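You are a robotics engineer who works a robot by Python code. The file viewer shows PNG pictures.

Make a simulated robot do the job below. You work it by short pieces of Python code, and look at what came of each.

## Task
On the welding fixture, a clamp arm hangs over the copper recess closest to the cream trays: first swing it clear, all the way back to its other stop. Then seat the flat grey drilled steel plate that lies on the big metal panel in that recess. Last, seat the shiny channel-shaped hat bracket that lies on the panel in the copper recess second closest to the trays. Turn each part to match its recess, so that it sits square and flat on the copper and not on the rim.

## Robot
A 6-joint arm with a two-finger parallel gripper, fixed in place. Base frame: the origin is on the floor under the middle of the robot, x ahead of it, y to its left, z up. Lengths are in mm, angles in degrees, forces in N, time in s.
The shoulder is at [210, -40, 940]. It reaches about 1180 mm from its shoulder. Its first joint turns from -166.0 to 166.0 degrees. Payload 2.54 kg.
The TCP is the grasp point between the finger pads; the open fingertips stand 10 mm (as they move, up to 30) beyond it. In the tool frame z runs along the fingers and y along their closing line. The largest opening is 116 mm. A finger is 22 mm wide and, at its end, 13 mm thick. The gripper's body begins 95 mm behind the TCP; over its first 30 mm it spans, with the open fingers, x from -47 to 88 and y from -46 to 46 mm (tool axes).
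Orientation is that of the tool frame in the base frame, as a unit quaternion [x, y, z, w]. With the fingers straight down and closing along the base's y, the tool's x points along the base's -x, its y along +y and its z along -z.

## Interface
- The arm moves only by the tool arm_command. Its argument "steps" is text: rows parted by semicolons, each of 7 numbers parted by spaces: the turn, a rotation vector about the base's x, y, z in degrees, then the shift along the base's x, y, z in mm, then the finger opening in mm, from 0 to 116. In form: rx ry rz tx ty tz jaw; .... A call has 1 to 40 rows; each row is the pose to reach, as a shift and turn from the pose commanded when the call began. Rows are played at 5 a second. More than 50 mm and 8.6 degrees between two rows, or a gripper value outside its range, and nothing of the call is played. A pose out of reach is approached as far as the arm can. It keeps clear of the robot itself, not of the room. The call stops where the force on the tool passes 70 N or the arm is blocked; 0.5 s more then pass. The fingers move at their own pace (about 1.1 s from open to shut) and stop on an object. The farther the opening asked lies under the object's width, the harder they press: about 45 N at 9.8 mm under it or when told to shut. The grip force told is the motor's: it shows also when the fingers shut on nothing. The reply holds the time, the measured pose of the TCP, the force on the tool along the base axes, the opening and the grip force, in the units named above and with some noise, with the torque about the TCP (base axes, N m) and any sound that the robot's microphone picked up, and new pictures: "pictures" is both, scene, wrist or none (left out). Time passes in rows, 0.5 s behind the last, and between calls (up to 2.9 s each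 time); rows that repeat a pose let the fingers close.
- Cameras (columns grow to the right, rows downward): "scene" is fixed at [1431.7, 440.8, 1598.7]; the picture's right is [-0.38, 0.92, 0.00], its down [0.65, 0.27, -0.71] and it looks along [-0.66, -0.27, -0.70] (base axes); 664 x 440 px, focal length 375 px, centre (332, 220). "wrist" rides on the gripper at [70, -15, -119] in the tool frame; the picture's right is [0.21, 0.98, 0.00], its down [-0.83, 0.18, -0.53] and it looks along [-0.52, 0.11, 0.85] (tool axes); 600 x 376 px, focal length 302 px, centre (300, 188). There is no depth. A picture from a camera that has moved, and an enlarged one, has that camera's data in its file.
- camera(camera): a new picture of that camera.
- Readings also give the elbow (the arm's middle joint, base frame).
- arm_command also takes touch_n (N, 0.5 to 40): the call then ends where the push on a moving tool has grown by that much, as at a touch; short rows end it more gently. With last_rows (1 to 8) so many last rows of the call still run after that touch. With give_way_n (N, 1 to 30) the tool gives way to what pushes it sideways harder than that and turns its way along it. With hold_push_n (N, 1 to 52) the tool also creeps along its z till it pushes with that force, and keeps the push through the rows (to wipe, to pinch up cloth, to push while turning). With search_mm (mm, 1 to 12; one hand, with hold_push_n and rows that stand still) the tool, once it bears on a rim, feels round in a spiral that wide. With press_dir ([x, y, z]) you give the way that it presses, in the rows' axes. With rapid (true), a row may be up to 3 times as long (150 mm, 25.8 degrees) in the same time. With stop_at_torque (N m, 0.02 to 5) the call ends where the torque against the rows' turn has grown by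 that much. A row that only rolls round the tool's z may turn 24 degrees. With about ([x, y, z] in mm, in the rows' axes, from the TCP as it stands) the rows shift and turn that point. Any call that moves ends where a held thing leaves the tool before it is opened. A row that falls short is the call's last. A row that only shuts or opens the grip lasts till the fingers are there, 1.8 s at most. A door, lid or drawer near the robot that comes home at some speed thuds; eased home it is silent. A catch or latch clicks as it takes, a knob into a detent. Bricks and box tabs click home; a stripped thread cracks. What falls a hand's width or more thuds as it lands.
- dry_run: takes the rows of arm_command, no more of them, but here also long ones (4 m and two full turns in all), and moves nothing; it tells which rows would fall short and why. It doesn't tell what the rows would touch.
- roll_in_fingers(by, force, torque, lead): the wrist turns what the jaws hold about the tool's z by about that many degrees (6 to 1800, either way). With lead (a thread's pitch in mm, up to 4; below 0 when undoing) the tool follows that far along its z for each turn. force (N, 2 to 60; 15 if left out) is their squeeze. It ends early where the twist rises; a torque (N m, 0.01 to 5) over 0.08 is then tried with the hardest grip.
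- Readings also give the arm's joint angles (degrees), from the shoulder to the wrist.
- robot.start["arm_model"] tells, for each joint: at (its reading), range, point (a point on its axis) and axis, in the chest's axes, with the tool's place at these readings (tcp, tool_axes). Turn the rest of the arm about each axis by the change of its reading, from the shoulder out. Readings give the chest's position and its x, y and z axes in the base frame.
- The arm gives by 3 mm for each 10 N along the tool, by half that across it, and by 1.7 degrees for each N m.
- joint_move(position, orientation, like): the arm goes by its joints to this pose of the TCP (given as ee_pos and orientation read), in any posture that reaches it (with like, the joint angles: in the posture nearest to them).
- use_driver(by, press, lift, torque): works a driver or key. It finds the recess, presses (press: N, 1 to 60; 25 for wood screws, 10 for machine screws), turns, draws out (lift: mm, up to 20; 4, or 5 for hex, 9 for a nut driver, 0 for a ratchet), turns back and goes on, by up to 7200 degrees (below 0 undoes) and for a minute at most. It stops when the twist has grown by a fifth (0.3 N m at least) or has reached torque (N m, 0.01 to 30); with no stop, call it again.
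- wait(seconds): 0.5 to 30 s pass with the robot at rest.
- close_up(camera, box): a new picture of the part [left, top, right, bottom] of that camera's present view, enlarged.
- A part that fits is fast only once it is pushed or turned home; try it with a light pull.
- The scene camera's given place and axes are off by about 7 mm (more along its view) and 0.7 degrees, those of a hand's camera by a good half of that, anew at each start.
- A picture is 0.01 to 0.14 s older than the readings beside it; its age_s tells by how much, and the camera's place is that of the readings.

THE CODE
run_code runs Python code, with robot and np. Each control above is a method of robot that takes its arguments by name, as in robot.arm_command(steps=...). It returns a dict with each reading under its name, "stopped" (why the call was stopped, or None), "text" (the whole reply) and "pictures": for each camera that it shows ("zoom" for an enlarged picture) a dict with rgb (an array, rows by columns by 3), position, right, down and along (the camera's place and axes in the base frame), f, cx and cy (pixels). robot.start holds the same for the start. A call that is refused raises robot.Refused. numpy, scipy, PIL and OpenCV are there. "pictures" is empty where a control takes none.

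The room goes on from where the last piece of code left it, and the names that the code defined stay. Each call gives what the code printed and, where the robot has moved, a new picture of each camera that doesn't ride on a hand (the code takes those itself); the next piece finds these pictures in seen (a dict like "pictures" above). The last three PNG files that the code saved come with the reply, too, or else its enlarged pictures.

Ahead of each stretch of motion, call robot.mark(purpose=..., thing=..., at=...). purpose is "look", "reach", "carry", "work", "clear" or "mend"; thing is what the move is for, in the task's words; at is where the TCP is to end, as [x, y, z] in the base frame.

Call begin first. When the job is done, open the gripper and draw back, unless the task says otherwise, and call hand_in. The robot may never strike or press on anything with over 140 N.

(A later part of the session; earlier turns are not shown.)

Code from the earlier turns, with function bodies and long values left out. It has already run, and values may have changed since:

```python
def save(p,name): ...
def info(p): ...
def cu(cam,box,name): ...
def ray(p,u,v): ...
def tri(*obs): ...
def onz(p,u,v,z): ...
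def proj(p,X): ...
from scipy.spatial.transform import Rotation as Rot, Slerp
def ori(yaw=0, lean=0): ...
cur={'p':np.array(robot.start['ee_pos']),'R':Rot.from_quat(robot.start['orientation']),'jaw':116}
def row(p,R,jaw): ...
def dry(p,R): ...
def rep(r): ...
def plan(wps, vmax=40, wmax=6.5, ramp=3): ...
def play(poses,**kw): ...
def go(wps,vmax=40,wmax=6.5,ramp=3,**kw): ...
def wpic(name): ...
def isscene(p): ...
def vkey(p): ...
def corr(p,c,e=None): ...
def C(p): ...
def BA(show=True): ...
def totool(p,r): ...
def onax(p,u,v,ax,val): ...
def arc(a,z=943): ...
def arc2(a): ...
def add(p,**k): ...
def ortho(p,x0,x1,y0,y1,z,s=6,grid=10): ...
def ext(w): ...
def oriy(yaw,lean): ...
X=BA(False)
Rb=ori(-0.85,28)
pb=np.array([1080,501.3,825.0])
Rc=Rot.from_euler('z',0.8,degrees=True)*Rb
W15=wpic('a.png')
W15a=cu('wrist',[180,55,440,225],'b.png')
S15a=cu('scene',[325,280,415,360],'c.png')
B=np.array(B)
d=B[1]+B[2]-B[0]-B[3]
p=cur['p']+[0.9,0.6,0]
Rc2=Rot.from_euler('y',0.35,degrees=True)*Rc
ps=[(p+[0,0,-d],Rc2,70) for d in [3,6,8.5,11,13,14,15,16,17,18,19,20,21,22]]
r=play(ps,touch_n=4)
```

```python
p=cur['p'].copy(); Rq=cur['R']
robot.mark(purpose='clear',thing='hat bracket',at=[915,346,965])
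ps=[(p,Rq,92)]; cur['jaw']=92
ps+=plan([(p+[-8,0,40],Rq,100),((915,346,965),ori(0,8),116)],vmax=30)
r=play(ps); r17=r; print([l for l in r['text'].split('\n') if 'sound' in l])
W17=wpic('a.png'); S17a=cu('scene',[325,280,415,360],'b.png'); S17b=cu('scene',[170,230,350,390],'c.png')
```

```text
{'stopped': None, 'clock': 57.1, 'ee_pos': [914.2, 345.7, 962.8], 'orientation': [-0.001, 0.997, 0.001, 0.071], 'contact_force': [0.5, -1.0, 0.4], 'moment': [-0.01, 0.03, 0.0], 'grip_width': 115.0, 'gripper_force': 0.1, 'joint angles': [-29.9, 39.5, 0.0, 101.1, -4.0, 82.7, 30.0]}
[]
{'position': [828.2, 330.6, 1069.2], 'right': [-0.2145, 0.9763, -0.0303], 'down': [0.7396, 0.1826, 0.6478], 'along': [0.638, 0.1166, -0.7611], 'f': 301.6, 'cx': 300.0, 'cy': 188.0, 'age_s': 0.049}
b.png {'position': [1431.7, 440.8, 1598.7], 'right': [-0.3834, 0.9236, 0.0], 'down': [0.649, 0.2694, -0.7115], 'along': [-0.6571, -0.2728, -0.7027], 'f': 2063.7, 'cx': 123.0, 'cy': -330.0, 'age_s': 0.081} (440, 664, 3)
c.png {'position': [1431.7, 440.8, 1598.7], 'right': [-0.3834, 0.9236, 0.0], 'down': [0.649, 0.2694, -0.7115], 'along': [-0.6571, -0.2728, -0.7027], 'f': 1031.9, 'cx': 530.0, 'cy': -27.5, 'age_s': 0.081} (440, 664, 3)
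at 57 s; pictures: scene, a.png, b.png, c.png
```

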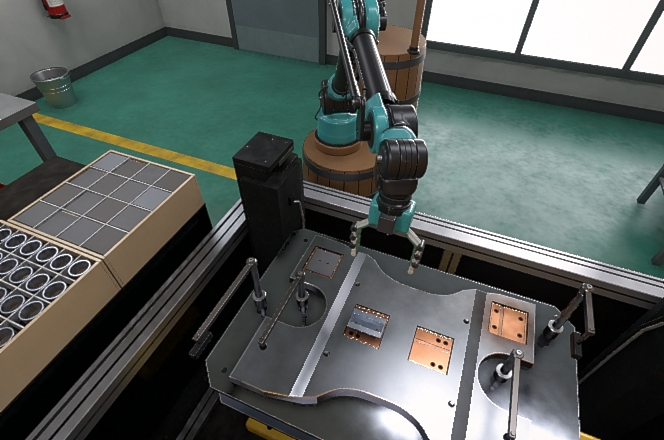

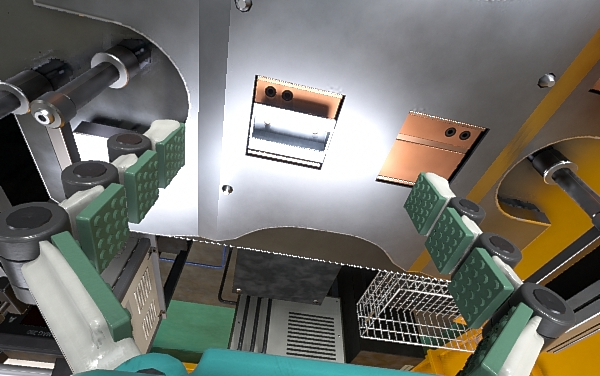

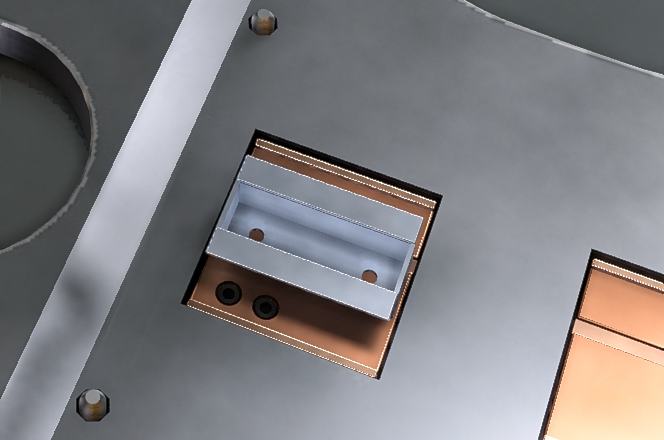

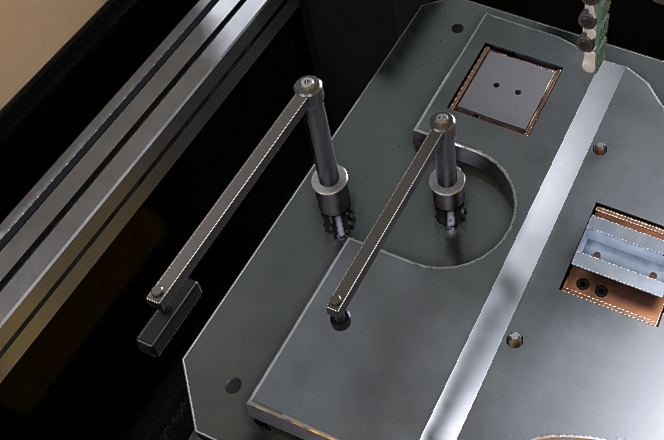

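```python
W17a=cu('wrist',[230,65,365,180],'a.png'); S17c=cu('scene',[290,235,360,290],'b.png')
t=onz(C(S17b),157,291,X['tip'][2]); print(t,X['piv'])
for u,v in [(245,155),(423,217),(388,319),(205,252)]:
    q=onz(C(S17a),u,v,802.3); print(q,proj(C(W17a),q))
```

```text
a.png {'position': [828.2, 330.6, 1069.2], 'right': [-0.2145, 0.9763, -0.0303], 'down': [0.7396, 0.1826, 0.6478], 'along': [0.638, 0.1166, -0.7611], 'f': 986.2, 'cx': 308.2, 'cy': 402.2, 'age_s': 0.049} (376, 600, 3)
b.png {'position': [1431.7, 440.8, 1598.7], 'right': [-0.3834, 0.9236, 0.0], 'down': [0.649, 0.2694, -0.7115], 'along': [-0.6571, -0.2728, -0.7027], 'f': 3001.8, 'cx': 388.0, 'cy': -120.0, 'age_s': 0.081} (440, 664, 3)
[1215.4   67.4  934.6] [1014.7   67.3  938.4]
[961.8 304.2 802.3] [152.1 125.6]
[961.1 386.1 802.3] [424.2 181.7]
[1012.8  386.3  802.3] [380.1 318.1]
[1013.2  304.6  802.3] [136.1 271.3]
at 57 s; pictures: a.png, b.png
```

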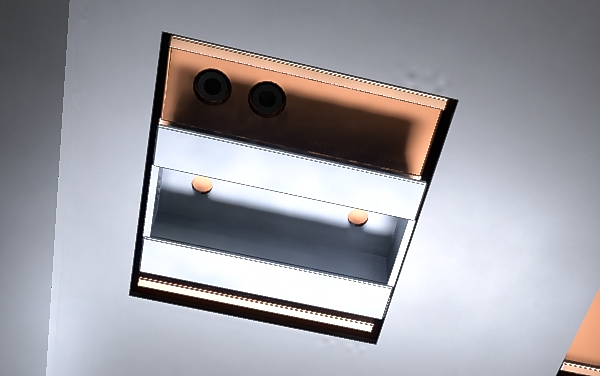

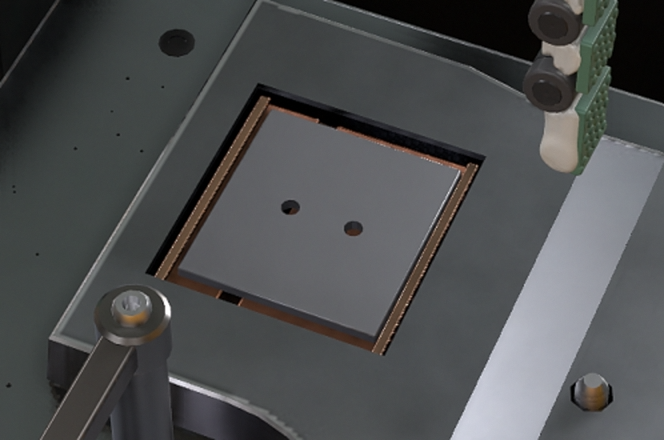

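Request:
hand_in()

```text
Handed in.
```

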